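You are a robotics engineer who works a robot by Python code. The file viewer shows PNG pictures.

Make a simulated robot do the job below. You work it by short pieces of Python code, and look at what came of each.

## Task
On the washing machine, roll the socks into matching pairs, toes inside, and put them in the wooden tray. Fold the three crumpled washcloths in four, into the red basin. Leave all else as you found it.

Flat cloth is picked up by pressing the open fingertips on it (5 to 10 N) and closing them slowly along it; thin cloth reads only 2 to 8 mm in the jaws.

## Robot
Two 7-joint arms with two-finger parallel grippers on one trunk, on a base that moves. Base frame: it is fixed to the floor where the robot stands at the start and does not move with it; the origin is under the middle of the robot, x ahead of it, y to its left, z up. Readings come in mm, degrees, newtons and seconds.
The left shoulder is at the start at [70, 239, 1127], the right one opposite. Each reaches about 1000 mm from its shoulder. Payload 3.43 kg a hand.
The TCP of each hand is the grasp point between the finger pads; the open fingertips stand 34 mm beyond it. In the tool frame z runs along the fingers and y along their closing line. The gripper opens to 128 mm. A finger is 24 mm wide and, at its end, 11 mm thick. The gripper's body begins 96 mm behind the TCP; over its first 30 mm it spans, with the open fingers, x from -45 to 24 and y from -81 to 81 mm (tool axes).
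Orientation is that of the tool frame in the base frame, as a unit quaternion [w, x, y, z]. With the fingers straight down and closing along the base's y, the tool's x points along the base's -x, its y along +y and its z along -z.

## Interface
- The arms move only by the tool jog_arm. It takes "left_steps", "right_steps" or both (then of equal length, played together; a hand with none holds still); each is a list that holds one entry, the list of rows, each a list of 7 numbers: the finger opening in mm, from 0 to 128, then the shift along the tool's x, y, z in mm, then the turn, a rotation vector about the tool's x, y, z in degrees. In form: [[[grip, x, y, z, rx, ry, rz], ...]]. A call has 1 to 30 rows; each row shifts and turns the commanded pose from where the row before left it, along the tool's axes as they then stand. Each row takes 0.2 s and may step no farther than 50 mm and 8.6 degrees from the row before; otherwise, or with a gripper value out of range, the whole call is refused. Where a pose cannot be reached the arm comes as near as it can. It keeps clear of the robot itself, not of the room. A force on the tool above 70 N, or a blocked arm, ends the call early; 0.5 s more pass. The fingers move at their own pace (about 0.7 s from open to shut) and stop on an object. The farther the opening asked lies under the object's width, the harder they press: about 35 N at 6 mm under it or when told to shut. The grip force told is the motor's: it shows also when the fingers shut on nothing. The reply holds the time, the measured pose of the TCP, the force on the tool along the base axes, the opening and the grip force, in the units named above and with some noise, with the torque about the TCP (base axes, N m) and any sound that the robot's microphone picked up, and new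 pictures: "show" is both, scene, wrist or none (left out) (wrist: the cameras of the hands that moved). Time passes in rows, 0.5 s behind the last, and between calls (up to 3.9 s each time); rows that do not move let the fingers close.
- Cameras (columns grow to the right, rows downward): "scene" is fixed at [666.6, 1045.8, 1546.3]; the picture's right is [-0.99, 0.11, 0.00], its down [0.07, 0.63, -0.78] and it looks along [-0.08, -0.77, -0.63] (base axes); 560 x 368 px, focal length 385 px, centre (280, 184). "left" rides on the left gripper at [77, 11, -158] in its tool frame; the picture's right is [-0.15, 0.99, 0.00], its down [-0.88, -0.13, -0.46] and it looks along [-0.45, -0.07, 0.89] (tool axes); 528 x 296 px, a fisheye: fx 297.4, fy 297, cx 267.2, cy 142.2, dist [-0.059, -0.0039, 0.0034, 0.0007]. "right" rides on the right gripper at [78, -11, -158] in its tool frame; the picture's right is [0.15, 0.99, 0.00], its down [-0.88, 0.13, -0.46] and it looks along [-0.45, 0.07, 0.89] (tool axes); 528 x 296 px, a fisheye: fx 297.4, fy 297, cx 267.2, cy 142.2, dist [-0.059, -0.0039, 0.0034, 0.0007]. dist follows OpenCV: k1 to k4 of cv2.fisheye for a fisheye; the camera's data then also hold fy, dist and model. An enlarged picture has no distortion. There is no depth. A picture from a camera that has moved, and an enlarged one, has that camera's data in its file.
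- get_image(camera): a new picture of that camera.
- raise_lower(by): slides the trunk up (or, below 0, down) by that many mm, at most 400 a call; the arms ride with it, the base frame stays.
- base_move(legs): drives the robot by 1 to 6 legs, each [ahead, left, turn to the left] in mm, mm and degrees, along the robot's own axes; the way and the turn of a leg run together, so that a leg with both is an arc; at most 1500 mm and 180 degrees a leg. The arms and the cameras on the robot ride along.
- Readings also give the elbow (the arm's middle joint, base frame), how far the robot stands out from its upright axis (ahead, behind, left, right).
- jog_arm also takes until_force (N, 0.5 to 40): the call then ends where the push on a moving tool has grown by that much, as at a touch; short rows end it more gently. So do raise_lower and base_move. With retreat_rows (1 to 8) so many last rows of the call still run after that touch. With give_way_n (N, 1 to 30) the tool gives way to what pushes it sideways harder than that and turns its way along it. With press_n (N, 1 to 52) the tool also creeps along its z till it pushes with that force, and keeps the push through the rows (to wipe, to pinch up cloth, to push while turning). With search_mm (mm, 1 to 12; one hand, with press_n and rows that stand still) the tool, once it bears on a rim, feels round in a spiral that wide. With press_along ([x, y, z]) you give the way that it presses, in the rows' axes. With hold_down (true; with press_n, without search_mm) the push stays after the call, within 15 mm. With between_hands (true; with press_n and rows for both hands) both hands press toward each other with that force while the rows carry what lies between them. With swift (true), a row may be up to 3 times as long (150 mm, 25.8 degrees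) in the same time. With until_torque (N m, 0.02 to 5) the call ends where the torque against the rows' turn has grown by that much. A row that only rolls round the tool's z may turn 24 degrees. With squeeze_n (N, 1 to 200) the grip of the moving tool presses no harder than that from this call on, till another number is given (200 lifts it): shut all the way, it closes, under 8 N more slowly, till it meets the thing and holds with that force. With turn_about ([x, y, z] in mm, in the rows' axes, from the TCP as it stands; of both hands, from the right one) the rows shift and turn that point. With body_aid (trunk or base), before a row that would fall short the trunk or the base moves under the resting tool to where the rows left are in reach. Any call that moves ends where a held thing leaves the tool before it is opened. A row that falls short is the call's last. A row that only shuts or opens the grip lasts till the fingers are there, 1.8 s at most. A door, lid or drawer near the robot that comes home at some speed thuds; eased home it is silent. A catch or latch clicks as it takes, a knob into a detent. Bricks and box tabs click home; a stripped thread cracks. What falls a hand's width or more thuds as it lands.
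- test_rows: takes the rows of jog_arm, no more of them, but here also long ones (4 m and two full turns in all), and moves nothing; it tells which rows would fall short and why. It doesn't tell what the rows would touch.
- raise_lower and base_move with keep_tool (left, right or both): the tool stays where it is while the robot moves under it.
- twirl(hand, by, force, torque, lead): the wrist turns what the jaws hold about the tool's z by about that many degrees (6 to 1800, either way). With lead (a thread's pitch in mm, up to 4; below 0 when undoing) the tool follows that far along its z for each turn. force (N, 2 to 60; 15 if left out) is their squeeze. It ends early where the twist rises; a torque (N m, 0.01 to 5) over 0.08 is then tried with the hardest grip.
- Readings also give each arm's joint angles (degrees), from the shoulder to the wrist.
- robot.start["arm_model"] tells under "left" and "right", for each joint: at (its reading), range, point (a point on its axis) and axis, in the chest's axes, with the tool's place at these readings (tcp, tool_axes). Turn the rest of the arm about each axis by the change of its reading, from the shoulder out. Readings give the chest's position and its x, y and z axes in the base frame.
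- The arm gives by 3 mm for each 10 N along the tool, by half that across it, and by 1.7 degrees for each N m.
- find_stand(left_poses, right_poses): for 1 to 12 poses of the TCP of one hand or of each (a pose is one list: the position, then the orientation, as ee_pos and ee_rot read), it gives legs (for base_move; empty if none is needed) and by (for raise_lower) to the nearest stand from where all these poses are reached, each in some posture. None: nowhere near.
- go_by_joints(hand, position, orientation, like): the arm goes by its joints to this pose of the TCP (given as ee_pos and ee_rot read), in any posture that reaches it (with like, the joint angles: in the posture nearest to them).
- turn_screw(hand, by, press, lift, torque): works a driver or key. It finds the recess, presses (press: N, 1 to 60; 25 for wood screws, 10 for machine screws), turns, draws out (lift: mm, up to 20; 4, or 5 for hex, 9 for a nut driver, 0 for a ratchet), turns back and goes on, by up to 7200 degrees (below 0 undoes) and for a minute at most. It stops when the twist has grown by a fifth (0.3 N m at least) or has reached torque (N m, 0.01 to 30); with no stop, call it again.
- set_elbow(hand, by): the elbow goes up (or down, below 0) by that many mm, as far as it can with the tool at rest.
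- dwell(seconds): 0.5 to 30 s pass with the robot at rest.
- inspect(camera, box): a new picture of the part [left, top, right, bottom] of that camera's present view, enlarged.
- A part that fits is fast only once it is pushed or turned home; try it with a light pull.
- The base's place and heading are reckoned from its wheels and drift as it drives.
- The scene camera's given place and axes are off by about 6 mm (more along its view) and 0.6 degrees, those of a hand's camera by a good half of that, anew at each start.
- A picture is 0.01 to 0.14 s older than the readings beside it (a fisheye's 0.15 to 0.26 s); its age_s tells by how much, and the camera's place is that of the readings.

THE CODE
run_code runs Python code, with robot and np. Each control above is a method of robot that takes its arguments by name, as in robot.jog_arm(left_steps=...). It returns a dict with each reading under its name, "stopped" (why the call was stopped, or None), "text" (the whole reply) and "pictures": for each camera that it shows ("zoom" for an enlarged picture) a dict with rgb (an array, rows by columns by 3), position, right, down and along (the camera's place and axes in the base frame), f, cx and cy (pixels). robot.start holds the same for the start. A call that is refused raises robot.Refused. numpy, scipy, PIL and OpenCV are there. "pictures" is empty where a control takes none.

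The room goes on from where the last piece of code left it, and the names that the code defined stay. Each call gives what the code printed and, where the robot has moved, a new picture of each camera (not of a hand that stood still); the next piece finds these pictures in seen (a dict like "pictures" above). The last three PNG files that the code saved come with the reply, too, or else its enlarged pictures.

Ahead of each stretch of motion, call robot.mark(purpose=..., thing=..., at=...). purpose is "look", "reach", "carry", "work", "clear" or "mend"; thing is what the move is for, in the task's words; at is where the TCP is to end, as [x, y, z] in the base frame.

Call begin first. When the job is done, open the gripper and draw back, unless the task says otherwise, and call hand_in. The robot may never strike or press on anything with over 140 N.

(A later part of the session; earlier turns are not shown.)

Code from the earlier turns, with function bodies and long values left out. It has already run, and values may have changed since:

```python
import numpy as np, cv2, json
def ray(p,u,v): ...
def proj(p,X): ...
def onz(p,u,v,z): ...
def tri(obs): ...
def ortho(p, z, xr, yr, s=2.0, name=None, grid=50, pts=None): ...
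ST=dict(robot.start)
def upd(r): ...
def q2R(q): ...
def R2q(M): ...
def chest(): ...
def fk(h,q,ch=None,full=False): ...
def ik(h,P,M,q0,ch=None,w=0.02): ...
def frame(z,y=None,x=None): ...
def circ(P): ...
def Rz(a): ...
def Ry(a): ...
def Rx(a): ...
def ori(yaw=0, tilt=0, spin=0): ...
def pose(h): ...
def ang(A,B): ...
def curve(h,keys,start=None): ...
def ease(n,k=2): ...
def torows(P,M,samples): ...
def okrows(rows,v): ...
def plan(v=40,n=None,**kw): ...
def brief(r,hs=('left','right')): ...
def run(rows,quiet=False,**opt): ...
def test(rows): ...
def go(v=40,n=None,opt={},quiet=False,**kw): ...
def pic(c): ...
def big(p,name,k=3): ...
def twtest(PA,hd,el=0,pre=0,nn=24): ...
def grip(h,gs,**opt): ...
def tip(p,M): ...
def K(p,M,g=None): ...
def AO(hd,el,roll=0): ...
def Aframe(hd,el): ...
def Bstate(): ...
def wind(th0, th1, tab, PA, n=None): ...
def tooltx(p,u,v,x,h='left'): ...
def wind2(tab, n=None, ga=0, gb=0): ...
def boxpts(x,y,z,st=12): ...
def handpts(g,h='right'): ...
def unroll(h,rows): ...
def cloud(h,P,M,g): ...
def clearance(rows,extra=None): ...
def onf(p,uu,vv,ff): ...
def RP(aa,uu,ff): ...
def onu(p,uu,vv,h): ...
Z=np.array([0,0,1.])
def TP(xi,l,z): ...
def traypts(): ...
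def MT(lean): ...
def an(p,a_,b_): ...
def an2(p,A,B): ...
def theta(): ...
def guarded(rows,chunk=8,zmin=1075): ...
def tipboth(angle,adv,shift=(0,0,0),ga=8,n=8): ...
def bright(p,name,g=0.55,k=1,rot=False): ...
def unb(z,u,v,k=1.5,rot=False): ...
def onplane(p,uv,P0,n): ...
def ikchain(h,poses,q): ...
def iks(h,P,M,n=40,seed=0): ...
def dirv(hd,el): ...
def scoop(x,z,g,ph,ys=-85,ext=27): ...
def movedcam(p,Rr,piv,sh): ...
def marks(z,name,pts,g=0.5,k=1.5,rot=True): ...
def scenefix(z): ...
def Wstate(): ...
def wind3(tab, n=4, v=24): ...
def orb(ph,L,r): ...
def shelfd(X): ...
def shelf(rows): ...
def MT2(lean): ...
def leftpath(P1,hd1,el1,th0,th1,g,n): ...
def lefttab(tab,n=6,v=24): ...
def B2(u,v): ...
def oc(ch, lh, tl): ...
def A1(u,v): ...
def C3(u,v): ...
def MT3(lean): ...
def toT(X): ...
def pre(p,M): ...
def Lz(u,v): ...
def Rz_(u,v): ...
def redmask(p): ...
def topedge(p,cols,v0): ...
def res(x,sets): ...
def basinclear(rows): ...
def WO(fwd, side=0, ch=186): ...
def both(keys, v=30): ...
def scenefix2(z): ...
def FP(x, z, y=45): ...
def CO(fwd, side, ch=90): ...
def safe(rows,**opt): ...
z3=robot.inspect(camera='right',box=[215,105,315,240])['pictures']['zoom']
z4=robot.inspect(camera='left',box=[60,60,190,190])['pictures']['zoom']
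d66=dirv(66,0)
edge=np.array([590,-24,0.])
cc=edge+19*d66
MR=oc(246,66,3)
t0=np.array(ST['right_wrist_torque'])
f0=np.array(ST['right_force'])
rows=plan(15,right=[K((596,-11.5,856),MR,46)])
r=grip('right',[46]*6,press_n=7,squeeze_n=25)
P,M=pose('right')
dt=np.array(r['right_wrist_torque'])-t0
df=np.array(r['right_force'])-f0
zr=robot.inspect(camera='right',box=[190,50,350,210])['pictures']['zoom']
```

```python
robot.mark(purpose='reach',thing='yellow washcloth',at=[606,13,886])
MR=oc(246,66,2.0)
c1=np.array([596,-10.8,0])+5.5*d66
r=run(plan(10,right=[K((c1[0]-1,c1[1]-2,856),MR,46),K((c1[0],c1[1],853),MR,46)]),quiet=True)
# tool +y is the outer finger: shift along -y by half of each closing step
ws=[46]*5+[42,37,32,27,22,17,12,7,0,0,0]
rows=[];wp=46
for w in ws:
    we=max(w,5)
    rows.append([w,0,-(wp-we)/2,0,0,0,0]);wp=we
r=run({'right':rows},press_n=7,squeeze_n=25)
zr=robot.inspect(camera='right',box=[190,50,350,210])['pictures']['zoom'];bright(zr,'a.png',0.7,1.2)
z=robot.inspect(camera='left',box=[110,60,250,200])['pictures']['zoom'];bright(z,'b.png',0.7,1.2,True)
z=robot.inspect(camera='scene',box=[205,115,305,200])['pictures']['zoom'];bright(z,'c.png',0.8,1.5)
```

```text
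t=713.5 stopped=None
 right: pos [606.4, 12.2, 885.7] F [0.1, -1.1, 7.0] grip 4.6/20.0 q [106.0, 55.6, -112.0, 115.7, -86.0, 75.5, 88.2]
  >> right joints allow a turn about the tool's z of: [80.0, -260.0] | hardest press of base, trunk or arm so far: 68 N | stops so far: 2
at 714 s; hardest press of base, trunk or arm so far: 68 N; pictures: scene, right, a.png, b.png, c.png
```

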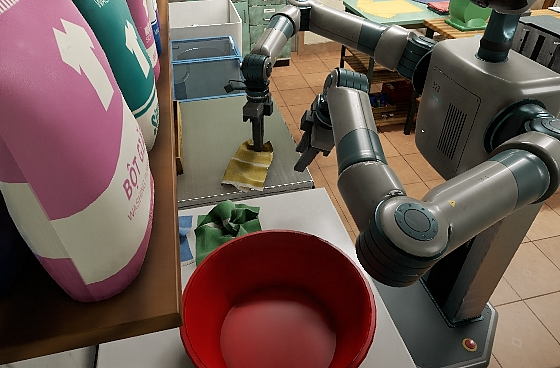

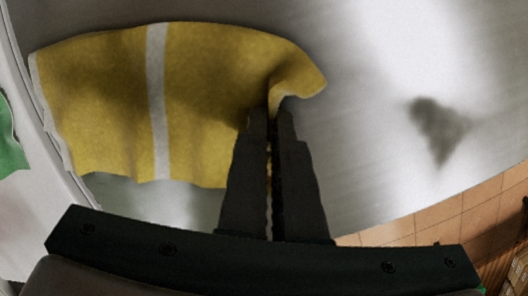

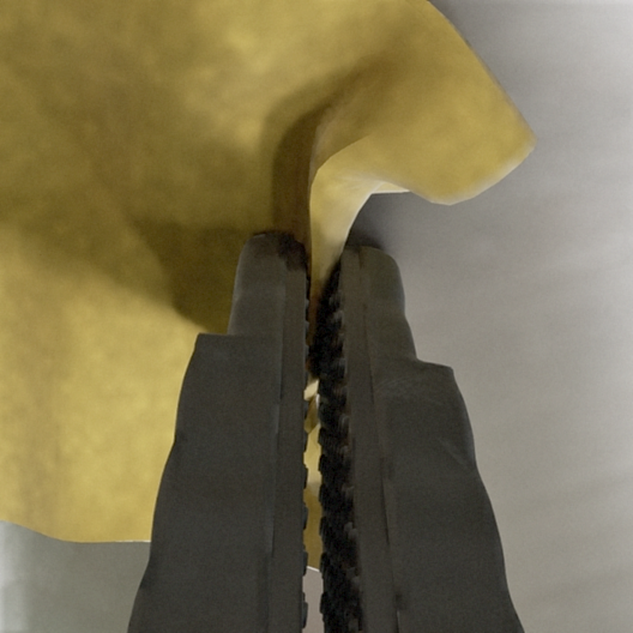

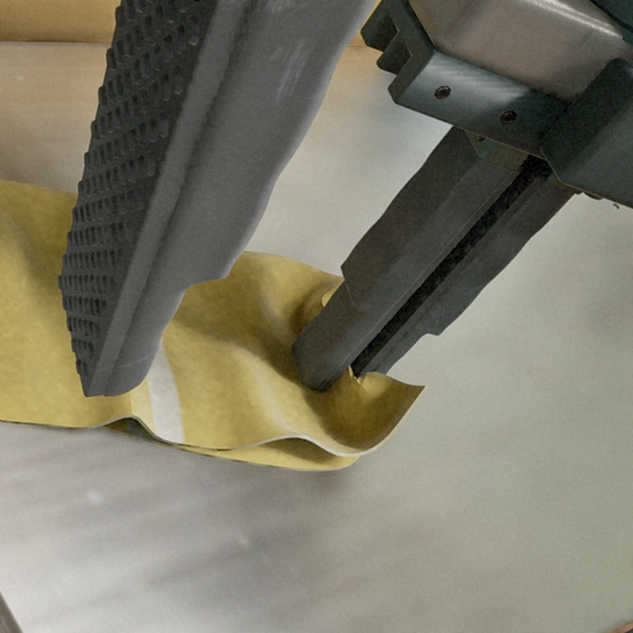

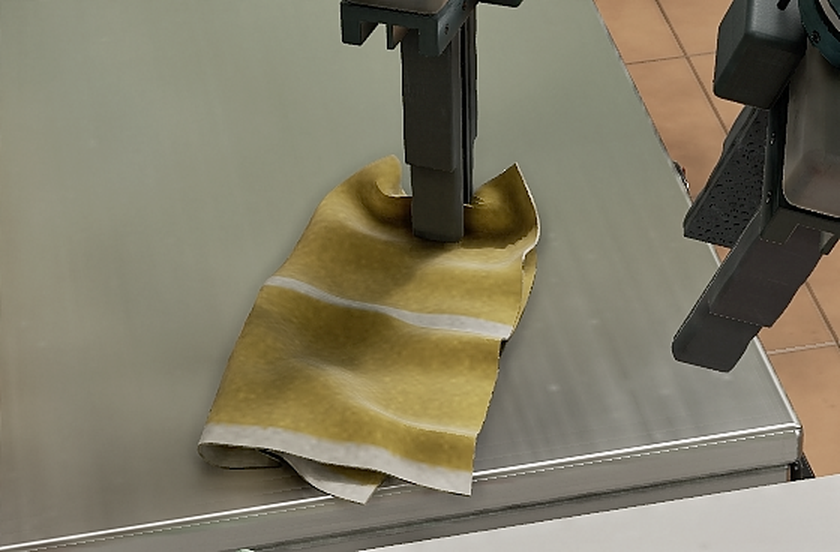

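```python
robot.mark(purpose='work',thing='yellow washcloth',at=[602,-20,1119])
rows=plan(28,right=[K((610,22,920),oc(248,66,0),0),K((608,10,1010),oc(256,66,0),0),K((602,-20,1085),oc(264,66,0),0)])
r=safe(rows)
z=robot.inspect(camera='left',box=[0,60,230,290])['pictures']['zoom'];bright(z,'b.png',0.7,1.2,True)
z=robot.inspect(camera='scene',box=[200,60,320,200])['pictures']['zoom'];bright(z,'c.png',0.8,1.5)
```

```text
rows 9; hands 149, shelf 119, basin 370; every row is in reach
t=715.9 stopped=None
 right: pos [602.6, -20.1, 1116.5] F [-0.1, -0.2, -0.3] grip 4.3/19.1 q [125.0, 54.4, -102.2, 104.7, -66.4, 100.9, 62.4]
  >> right joints allow a turn about the tool's z of: [120.0, -240.0] | hardest press of base, trunk or arm so far: 68 N | stops so far: 2
at 716 s; hardest press of base, trunk or arm so far: 68 N; pictures: scene, right, b.png, c.png
```

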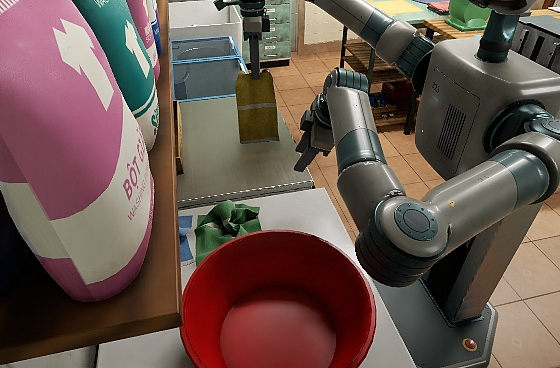

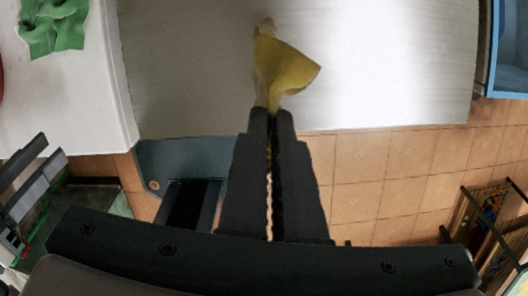

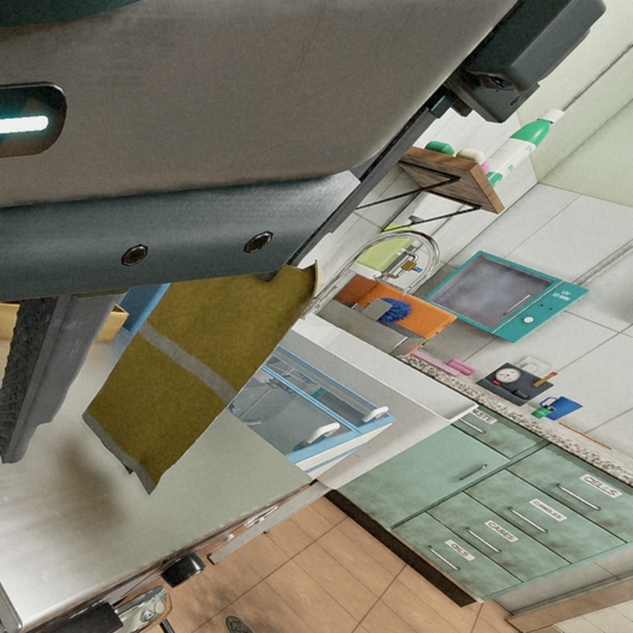

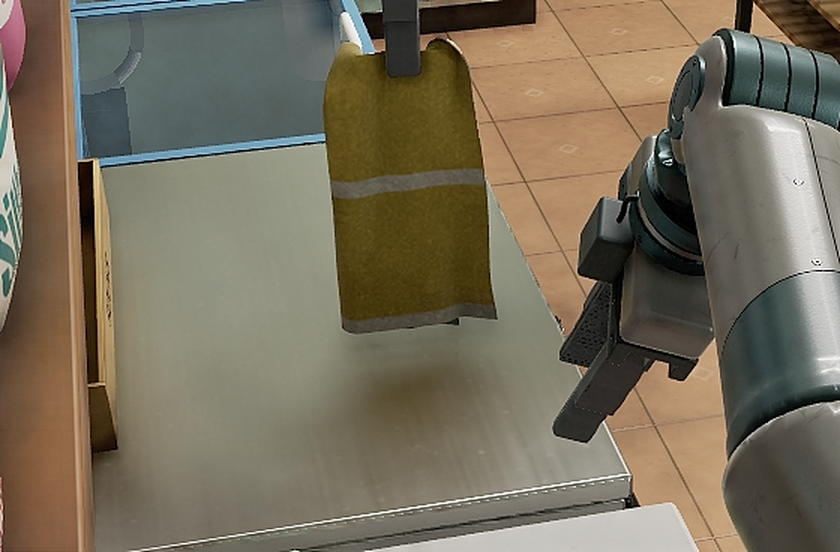

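```python
za=robot.inspect(camera='left',box=[150,85,215,150])['pictures']['zoom'];bright(za,'a.png',0.6,1.2,True)
zb=robot.inspect(camera='scene',box=[232,120,288,157])['pictures']['zoom'];bright(zb,'b.png',0.6,1.5)
zc=robot.inspect(camera='right',box=[225,0,335,120])['pictures']['zoom'];bright(zc,'c.png',0.6,1.2)
print(za['rgb'].shape,zb['rgb'].shape,zc['rgb'].shape)
```

```text
(528, 528, 3) (368, 560, 3) (528, 528, 3)
at 718 s; hardest press of base, trunk or arm so far: 68 N; pictures: a.png, b.png, c.png
```

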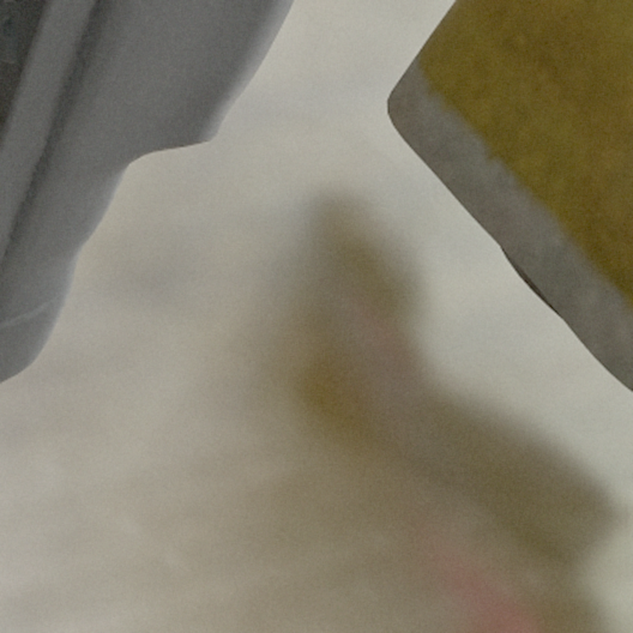

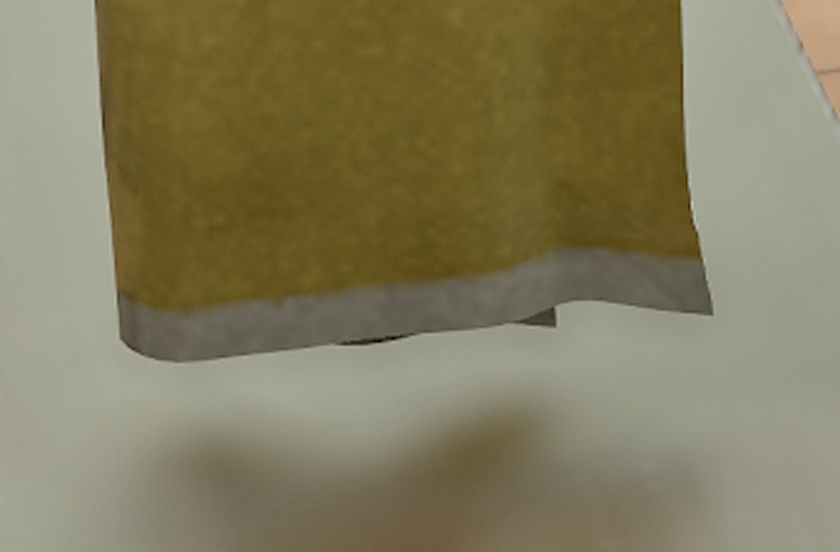

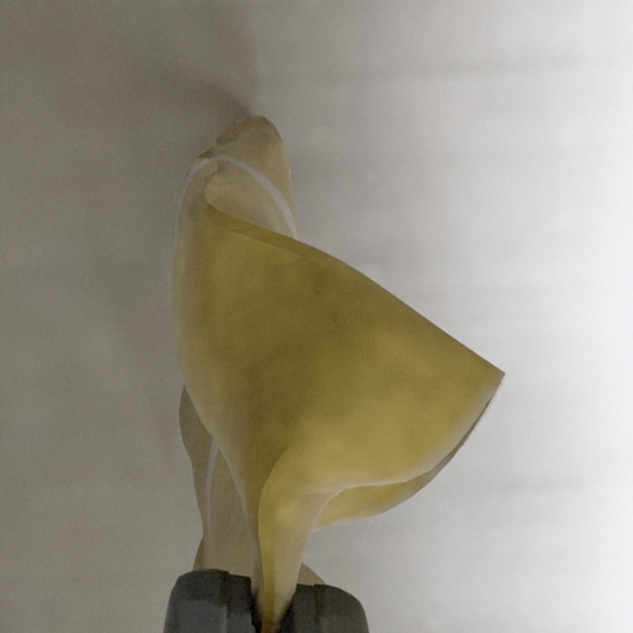

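```python
zs=scenefix2(zb)
def ony(p,u,v,y):
    o,d=ray(p,u,v);return o+d*(y-o[1])/d[1]
for u,v in [(120,345),(400,335),(555,326),(712,315)]: print(ony(zs,*unb(zs,u,v),-18).round(1))
print(tri([(zs,*unb(zs,122,343)),(za,*unb(za,388,108,1.2,True))]))
print(tri([(zs,*unb(zs,122,343)),(zc,*unb(zc,250,120,1.2))]))
P,M=pose('right');print(P+34*M[:,2])
```

```text
[668.4 -18.  860.7]
[607.3 -18.  858.9]
[573.2 -18.  858.9]
[538.5 -18.  859.3]
(array([668.1, -28.1, 854.6]), [0.0, 0.0])
(array([663.9, -18.1, 861.4]), [4.0, 4.0])
[ 602.46075252  -20.160959   1082.50033979]
at 718 s; hardest press of base, trunk or arm so far: 68 N; pictures: none, as the robot has not moved
```

```python
d84=dirv(84,0);o0=np.array([602.5,-20,852.])
def SP(s,h): return o0+d84*s+Z*h
MR=oc(264,84,0)
robot.mark(purpose='work',thing='yellow washcloth',at=list(SP(138,92+34)))
rows=plan(20,right=[K(SP(12,212),MR,0),K(SP(60,168),MR,0),K(SP(110,120),MR,0),K(SP(138,92),MR,0)])
r=safe(rows)
z=robot.inspect(camera='left',box=[60,40,260,240])['pictures']['zoom'];bright(z,'a.png',0.7,1.2,True)
zs=robot.inspect(camera='scene',box=[205,105,305,190])['pictures']['zoom'];bright(zs,'b.png',0.8,1.5)
pr=pic('right');ortho(pr,854,(480,720),(-100,200),3,'c.png')
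```

```text
rows 10; hands 72, shelf 118, basin 294; every row is in reach
t=721.1 stopped=None
 right: pos [616.6, 116.6, 977.5] F [0.0, 0.0, -0.6] grip 4.3/18.9 q [111.2, 40.8, -105.2, 109.8, -75.6, 83.8, 78.3]
  >> right joints allow a turn about the tool's z of: [110.0, -250.0] | hardest press of base, trunk or arm so far: 68 N | stops so far: 2
at 721 s; hardest press of base, trunk or arm so far: 68 N; pictures: scene, right, a.png, b.png, c.png
```

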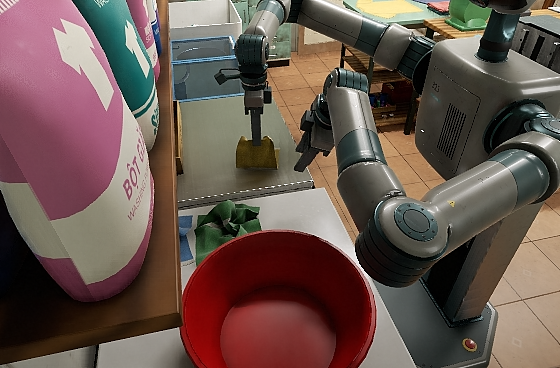

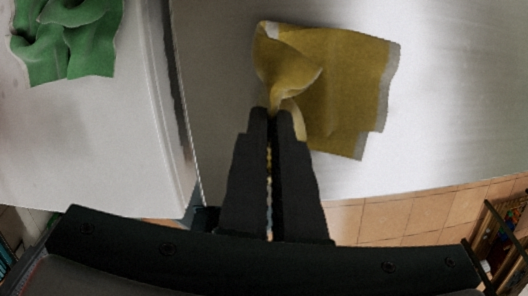

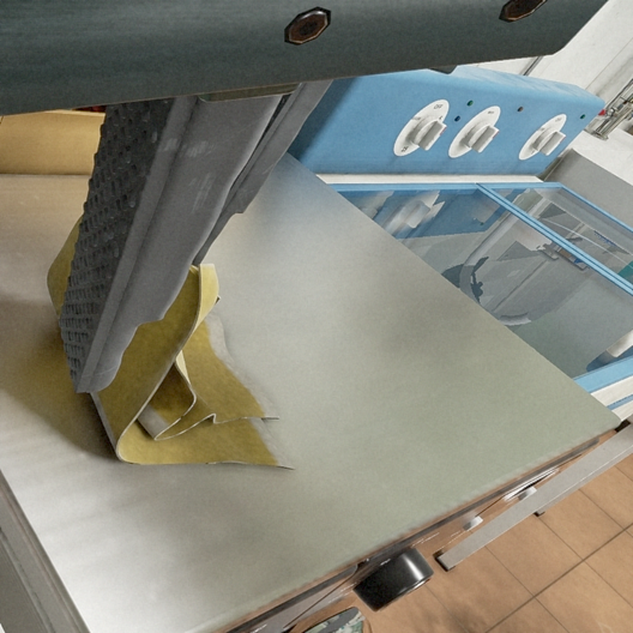

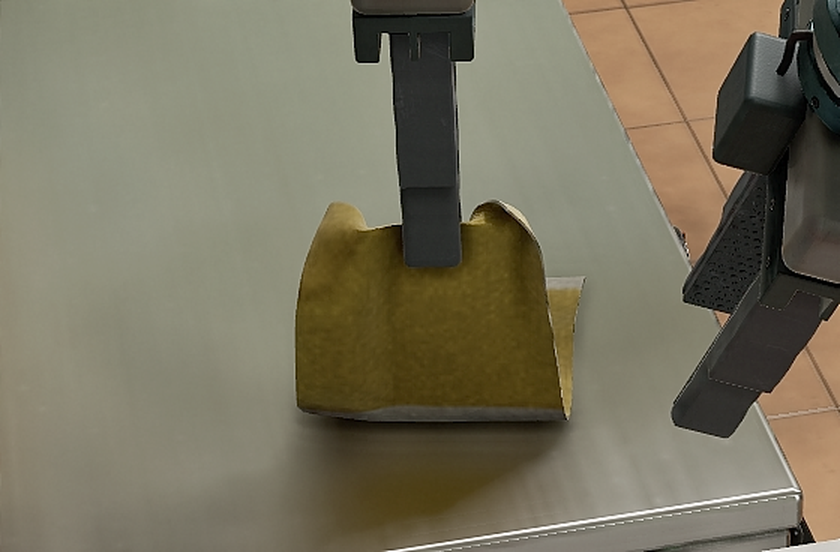

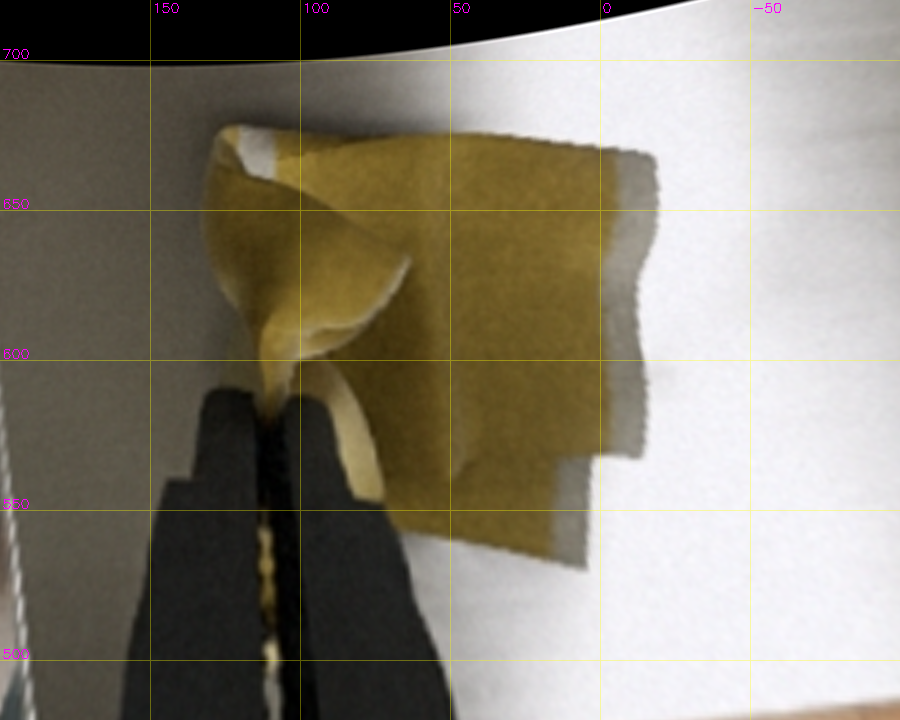

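```python
robot.mark(purpose='work',thing='yellow washcloth',at=[611,24,905])
MR2=oc(264,264,8)
rows=plan(18,right=[K((614,85,936),oc(264,264,3),0),K((612,50,910),oc(264,264,6),0),K((611,24,872),MR2,0)])
r=safe(rows)
z=robot.inspect(camera='left',box=[90,40,260,210])['pictures']['zoom'];bright(z,'a.png',0.7,1.2,True)
zs=robot.inspect(camera='scene',box=[215,115,295,185])['pictures']['zoom'];bright(zs,'b.png',0.8,1.5)
pr=pic('right');ortho(pr,858,(480,720),(-100,200),3,'c.png')
```

```text
rows 8; hands 77, shelf 140, basin 299; every row is in reach
t=723.2 stopped=None
 right: pos [611.4, 28.6, 905.8] F [0.4, -0.6, -0.2] grip 4.3/18.8 q [107.8, 47.3, -112.0, 112.6, -84.0, 85.2, 74.7]
  >> right joints allow a turn about the tool's z of: [100.0, -240.0] | hardest press of base, trunk or arm so far: 68 N | stops so far: 2
at 723 s; hardest press of base, trunk or arm so far: 68 N; pictures: scene, right, a.png, b.png, c.png
```

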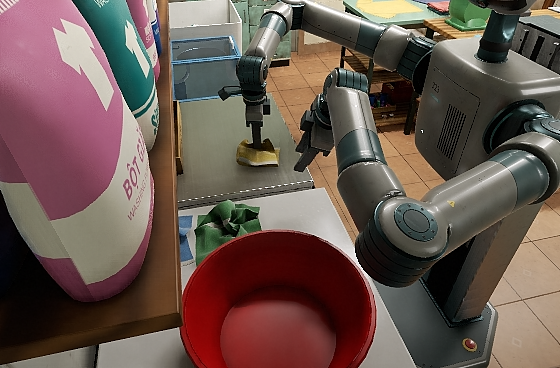

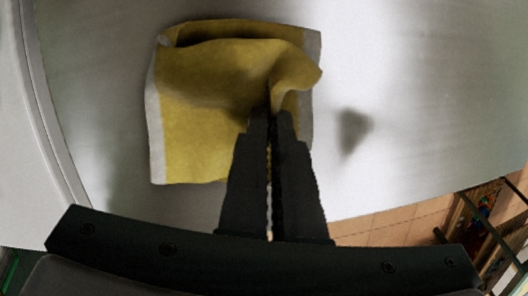

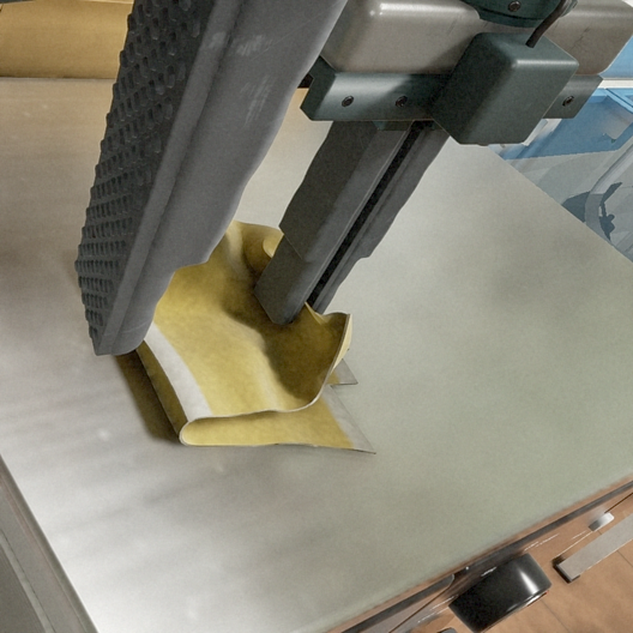

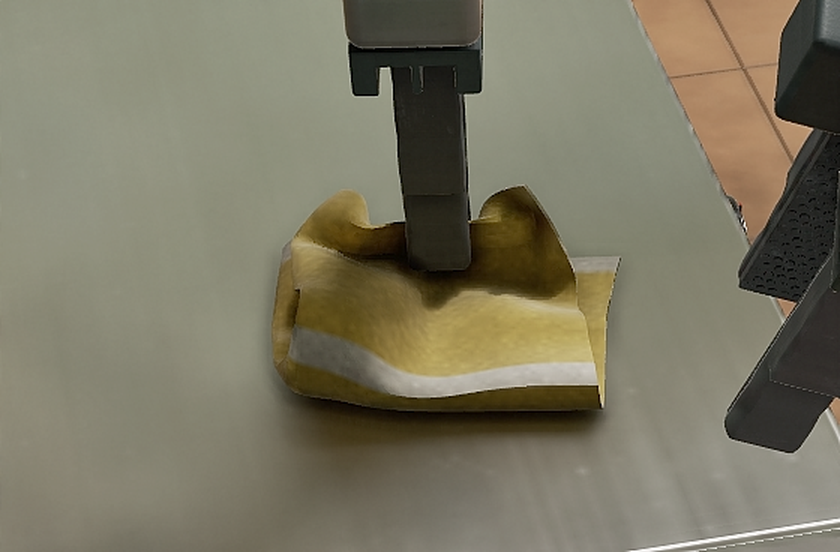

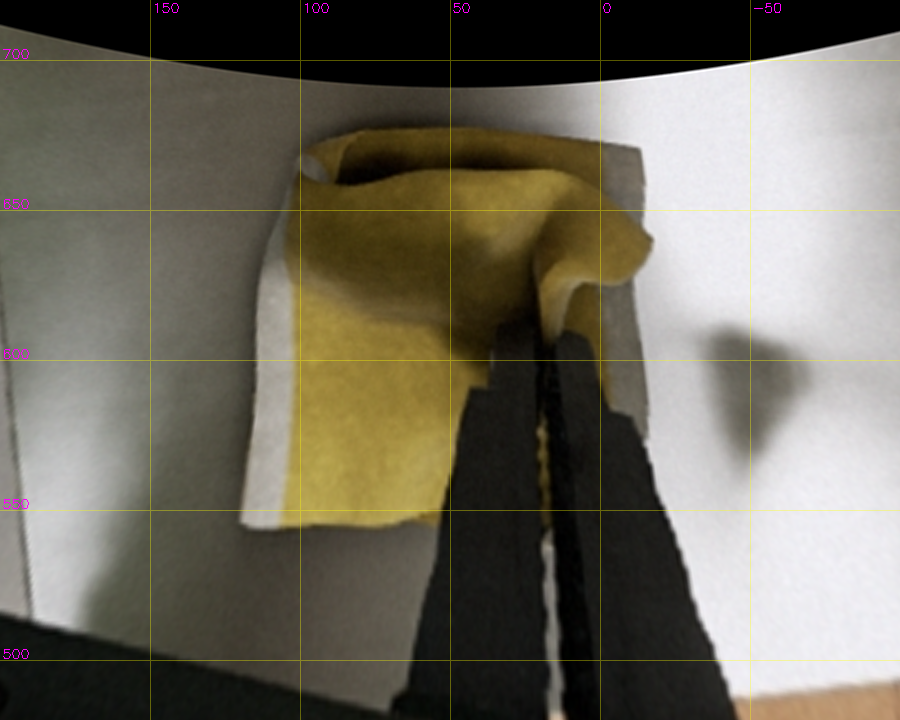

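```python
robot.mark(purpose='clear',thing='yellow washcloth',at=[600,-110,1000])
rows=plan(30,right=[K((610,15,873),MR2,22),K((609,6,880),MR2,44),K((607,-4,925),oc(262,264,2),46),K((600,-100,968),oc(255,84,12),46)])
r=safe(rows)
z=robot.inspect(camera='left',box=[90,40,260,210])['pictures']['zoom'];bright(z,'a.png',0.7,1.2,True)
zs=robot.inspect(camera='scene',box=[215,115,295,185])['pictures']['zoom'];bright(zs,'b.png',0.8,1.5)
zr=robot.inspect(camera='right',box=[60,0,260,200])['pictures']['zoom'];ortho(zr,860,(480,720),(-100,200),3,'c.png')
```

```text
rows 8; hands 129, shelf 161, basin 361; every row is in reach
t=725.3 stopped=None
 right: pos [599.3, -107.1, 1001.2] F [-0.3, 1.0, 0.6] grip 44.2/0.1 q [117.0, 72.1, -106.4, 108.3, -71.8, 87.1, 57.1]
  >> right joints allow a turn about the tool's z of: [110.0, -230.0] | hardest press of base, trunk or arm so far: 68 N | stops so far: 2
at 725 s; hardest press of base, trunk or arm so far: 68 N; pictures: scene, right, a.png, b.png, c.png
```

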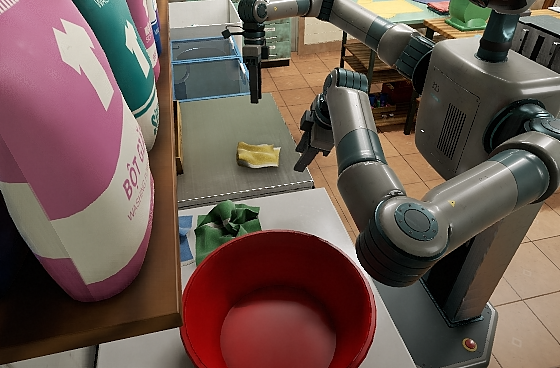

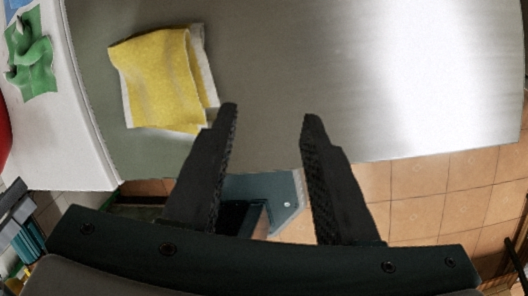

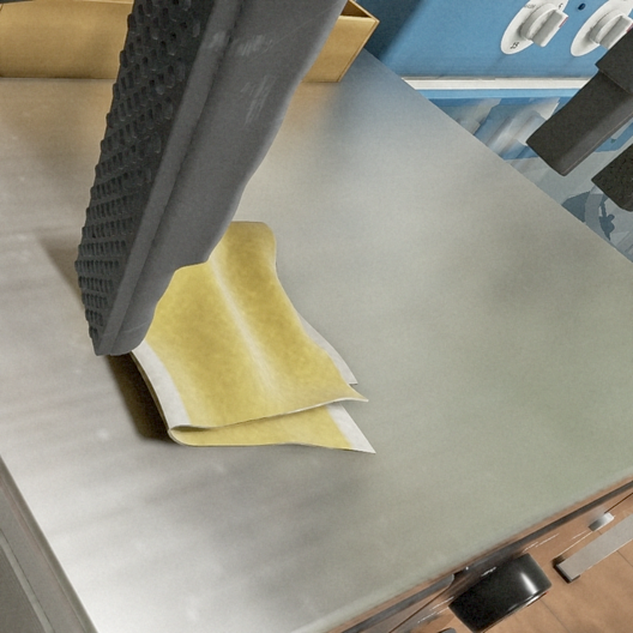

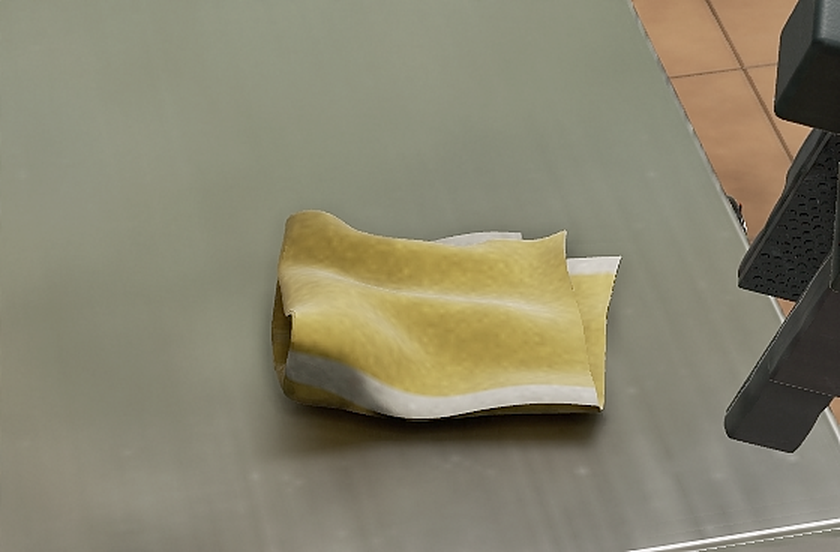

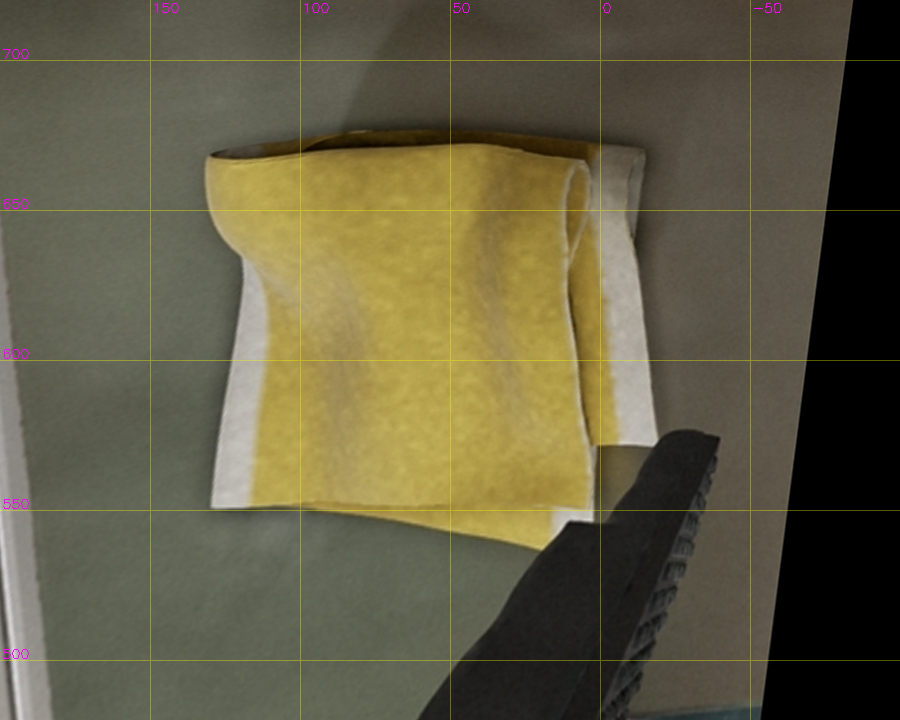

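```python
robot.mark(purpose='reach',thing='yellow washcloth',at=[606,106,925])
ML=CO(0,-3,92)
rows=plan(40,left=[K((585,150,945),CO(6,-8,90),44),K((606,105,892),ML,44)])
r=safe(rows)
zl=robot.inspect(camera='left',box=[130,0,370,240])['pictures']['zoom'];bright(zl,'a.png',0.7,1.2,True)
ortho(zl,860,(500,700),(-20,180),4,'c.png',grid=20)
```

```text
rows 7; hands 84, shelf 167, basin 154; every row is in reach
t=727.2 stopped=None
 left: pos [605.9, 106.1, 926.2] F [0.7, -0.3, -0.2] grip 45.5/0.0 q [92.3, -9.7, -87.0, 74.9, -88.1, 90.0, -99.4]
  >> left joints allow a turn about the tool's z of: [70.0, -270.0] | hardest press of base, trunk or arm so far: 68 N | stops so far: 2
at 727 s; hardest press of base, trunk or arm so far: 68 N; pictures: scene, left, a.png, c.png
```

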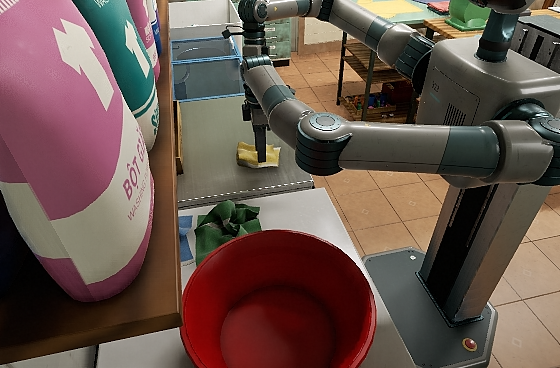

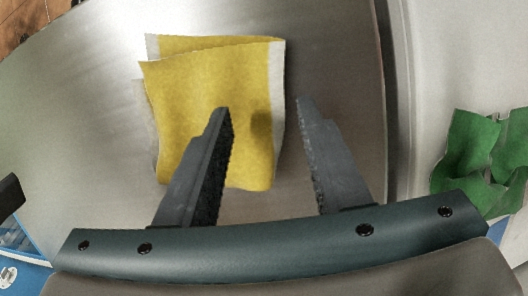

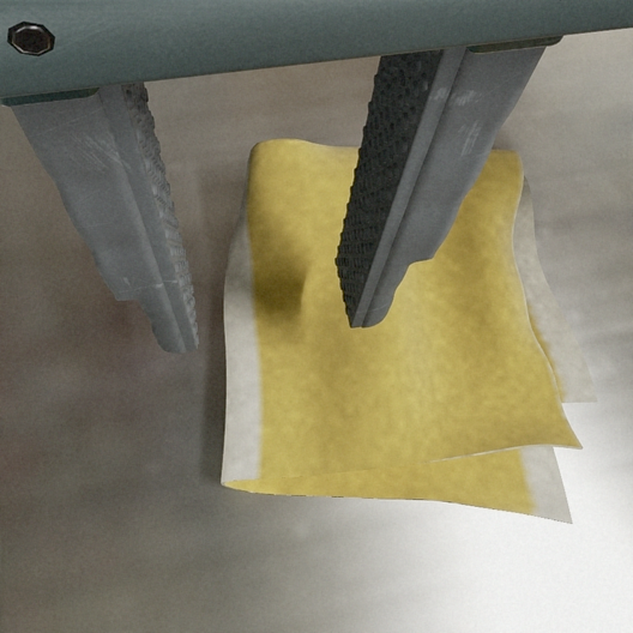

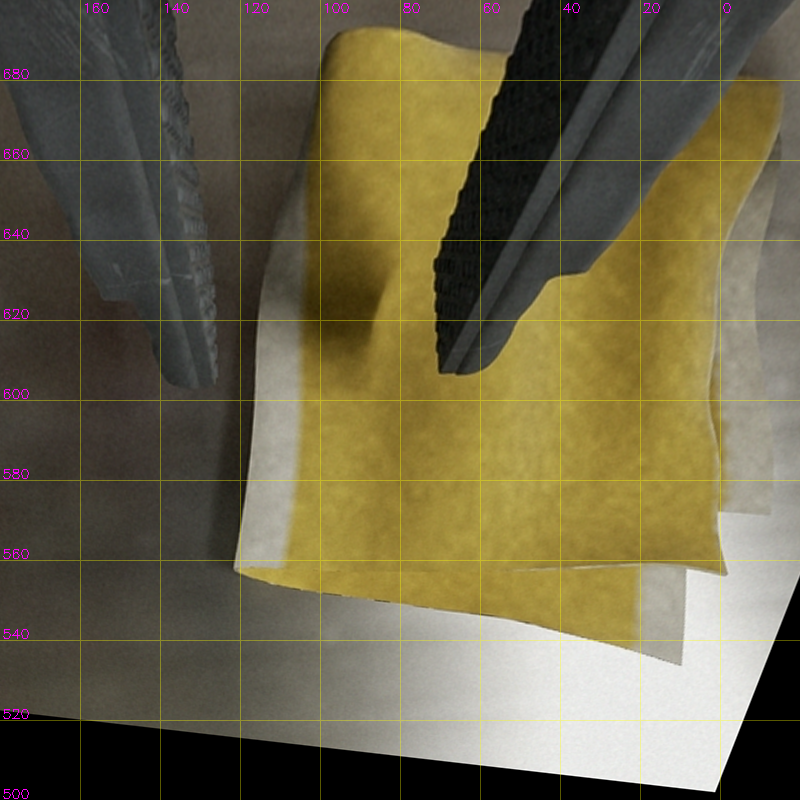

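```python
robot.mark(purpose='reach',thing='yellow washcloth',at=[610,78,888])
ML=CO(0,-3.5,94)
r=run(plan(15,left=[K((608,98,857),ML,50)]),quiet=True)
def stoprows(w0,sgn,n0=5,st=5,wend=6):
    # close from w0 while the finger on the sgn side of tool y stays where it is
    ws=[w0]*n0+list(np.arange(w0-st+1,wend,-st))+[0,0,0]
    rows=[];wp=w0
    for w in ws:
        we=max(w,wend);rows.append([float(w),0,sgn*(wp-we)/2,0,0,0,0]);wp=we
    return rows
r=run({'left':stoprows(50,-1)},press_n=7,squeeze_n=20)
zl=robot.inspect(camera='left',box=[130,0,370,240])['pictures']['zoom'];bright(zl,'a.png',0.7,1.2,True)
zs=robot.inspect(camera='scene',box=[215,115,295,185])['pictures']['zoom'];bright(zs,'b.png',0.8,1.5)
zr=robot.inspect(camera='right',box=[80,10,240,170])['pictures']['zoom'];bright(zr,'c.png',0.7,1.2)
```

```text
t=732.0 stopped=None
 left: pos [610.3, 77.9, 886.7] F [1.3, 1.1, 6.7] grip 3.6/34.1 q [89.2, -13.5, -89.3, 69.8, -90.8, 86.7, -98.7]
  >> left joints allow a turn about the tool's z of: [70.0, -270.0] | hardest press of base, trunk or arm so far: 68 N | stops so far: 2
at 732 s; hardest press of base, trunk or arm so far: 68 N; pictures: scene, left, a.png, b.png, c.png
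```

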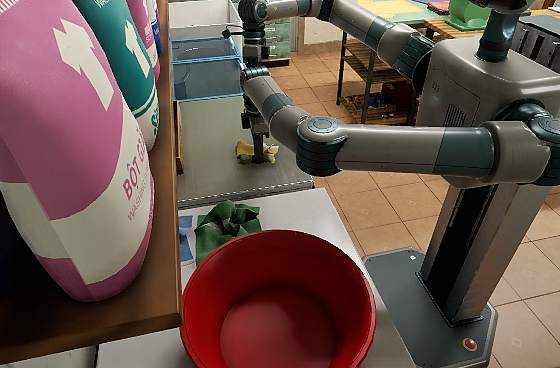

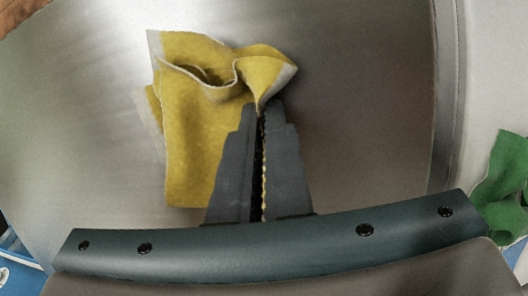

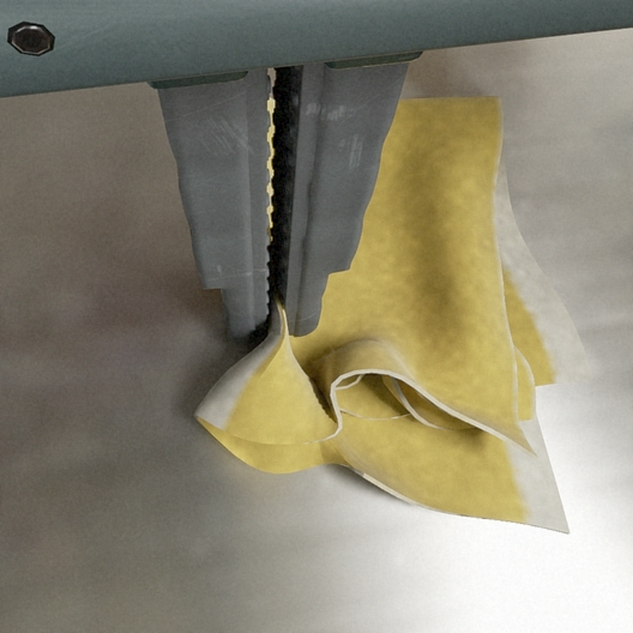

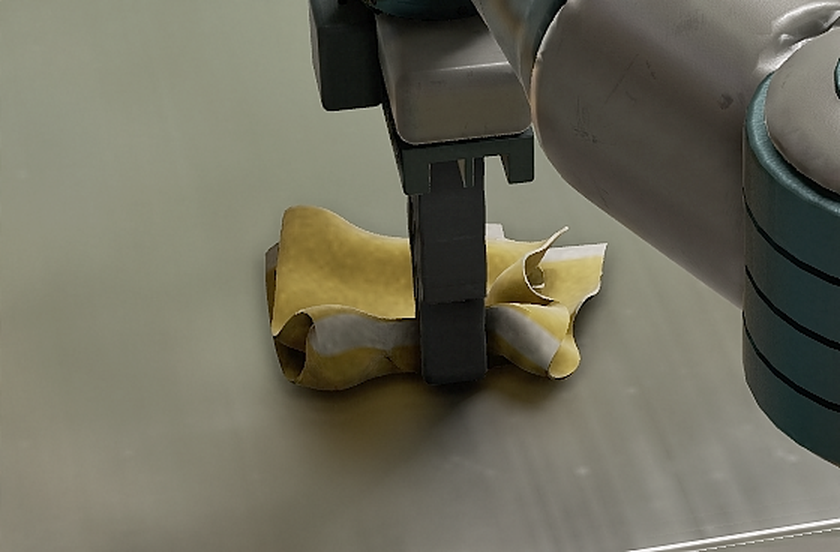

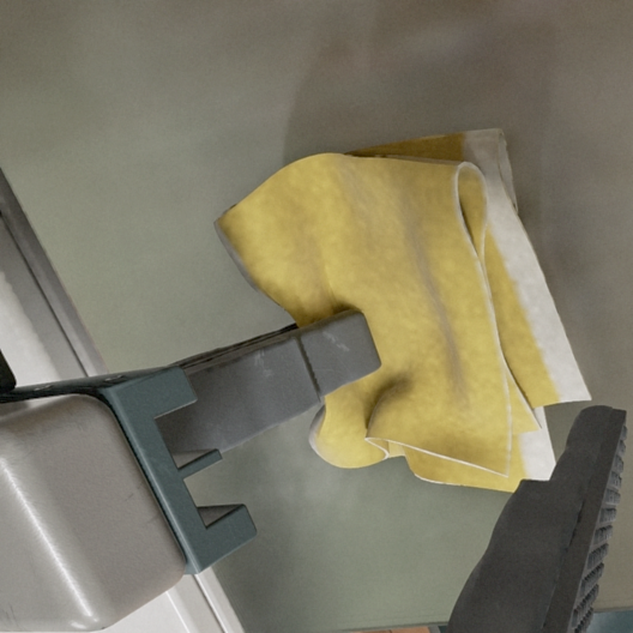

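```python
robot.mark(purpose='carry',thing='yellow washcloth',at=[620,592,1010])
rows=plan(42,left=[K((610,78,935),CO(0,-2,94),0),K((608,190,1045),CO(0,0,92),0),K((612,400,1098),CO(0,0,90),0),K((618,550,1085),CO(0,0,90),0),K((620,590,975),CO(0,0,90),0)])
r=safe(rows)
pl=pic('left');ortho(pl,856,(470,770),(490,800),2.5,'a.png')
zs=robot.inspect(camera='scene',box=[180,215,380,368])['pictures']['zoom'];bright(zs,'b.png',0.6,1.5)
ortho(scenefix2(pic('scene')),856,(470,770),(490,800),2.5,'c.png')
```

```text
rows 19; hands 45, shelf 72, basin 86; every row is in reach
t=736.2 stopped=None
 left: pos [619.5, 590.6, 1006.3] F [1.2, -0.7, -0.3] grip 4.0/21.6 q [105.7, 44.6, -95.3, 97.7, -78.3, 94.2, -133.2]
  >> left joints allow a turn about the tool's z of: [40.0, -310.0] | hardest press of base, trunk or arm so far: 68 N | stops so far: 2
at 737 s; hardest press of base, trunk or arm so far: 68 N; pictures: scene, left, a.png, b.png, c.png
```

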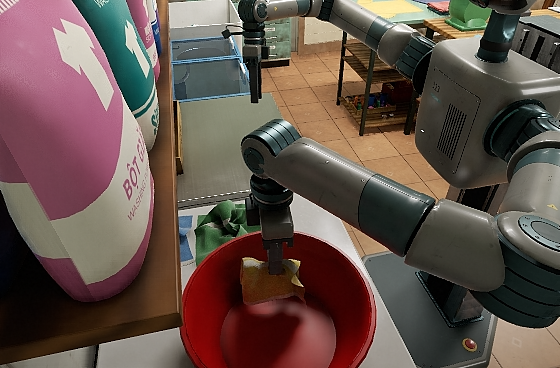

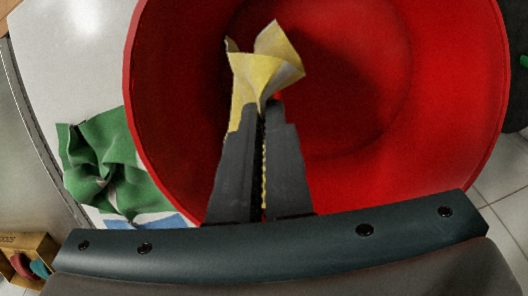

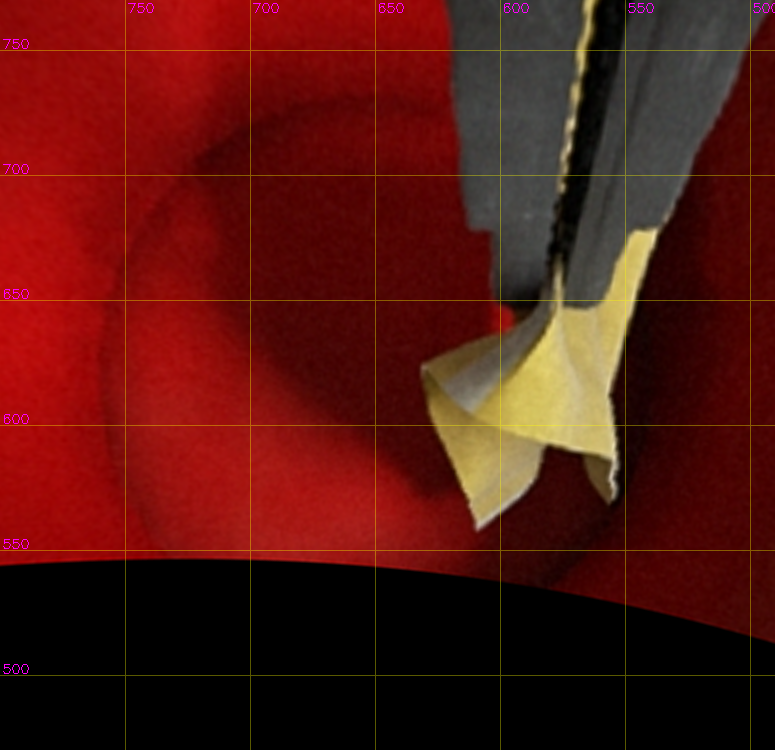

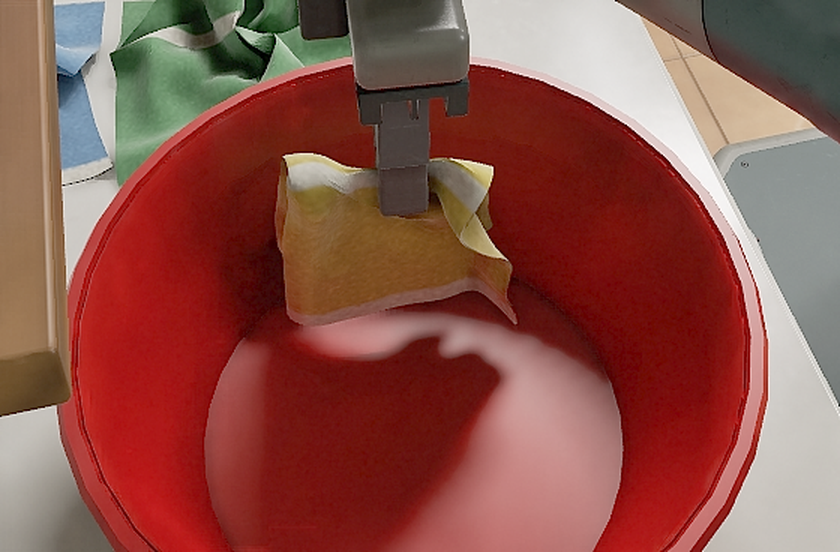

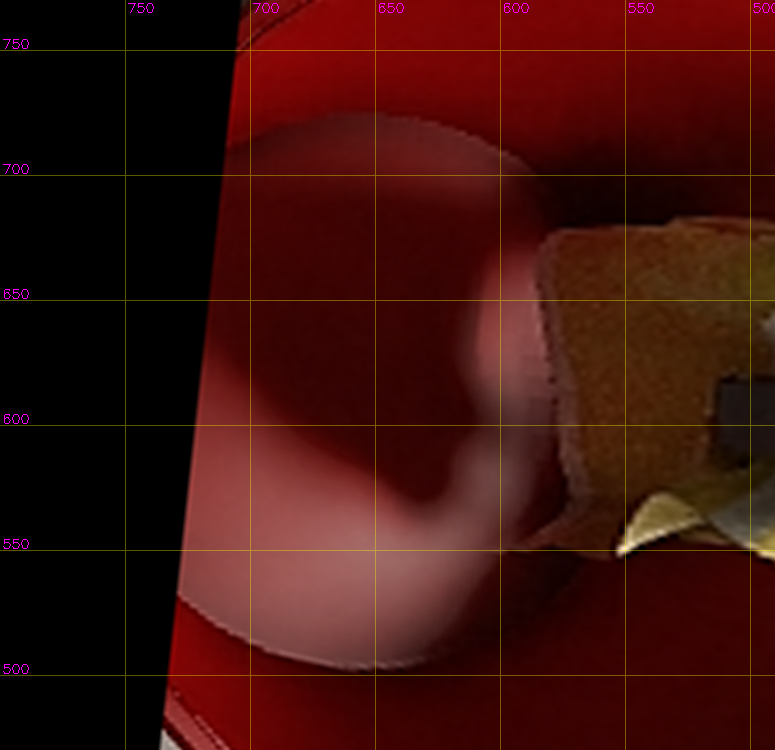

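```python
robot.mark(purpose='carry',thing='yellow washcloth',at=[622,680,902])
rows=plan(14,left=[K((620,586,952),CO(0,-12,90),0),K((621,612,940),CO(0,-16,90),0),K((621,648,912),CO(0,-14,90),0),K((622,676,869),CO(0,-8,90),0)])
r=safe(rows)
zl=robot.inspect(camera='left',box=[130,0,370,240])['pictures']['zoom'];bright(zl,'a.png',0.7,1.2,True)
zs=robot.inspect(camera='scene',box=[200,250,360,368])['pictures']['zoom'];bright(zs,'b.png',0.6,1.5)
```

```text
rows 15; hands 550, shelf 75, basin 22; every row is in reach
t=740.4 stopped=None
 left: pos [621.7, 680.8, 902.1] F [1.1, -1.5, 0.0] grip 3.6/21.3 q [94.6, 54.9, -95.1, 92.5, -80.4, 83.9, -149.0]
  >> left joints allow a turn about the tool's z of: [20.0, -320.0] | hardest press of base, trunk or arm so far: 68 N | stops so far: 2
at 740 s; hardest press of base, trunk or arm so far: 68 N; pictures: scene, left, a.png, b.png
```

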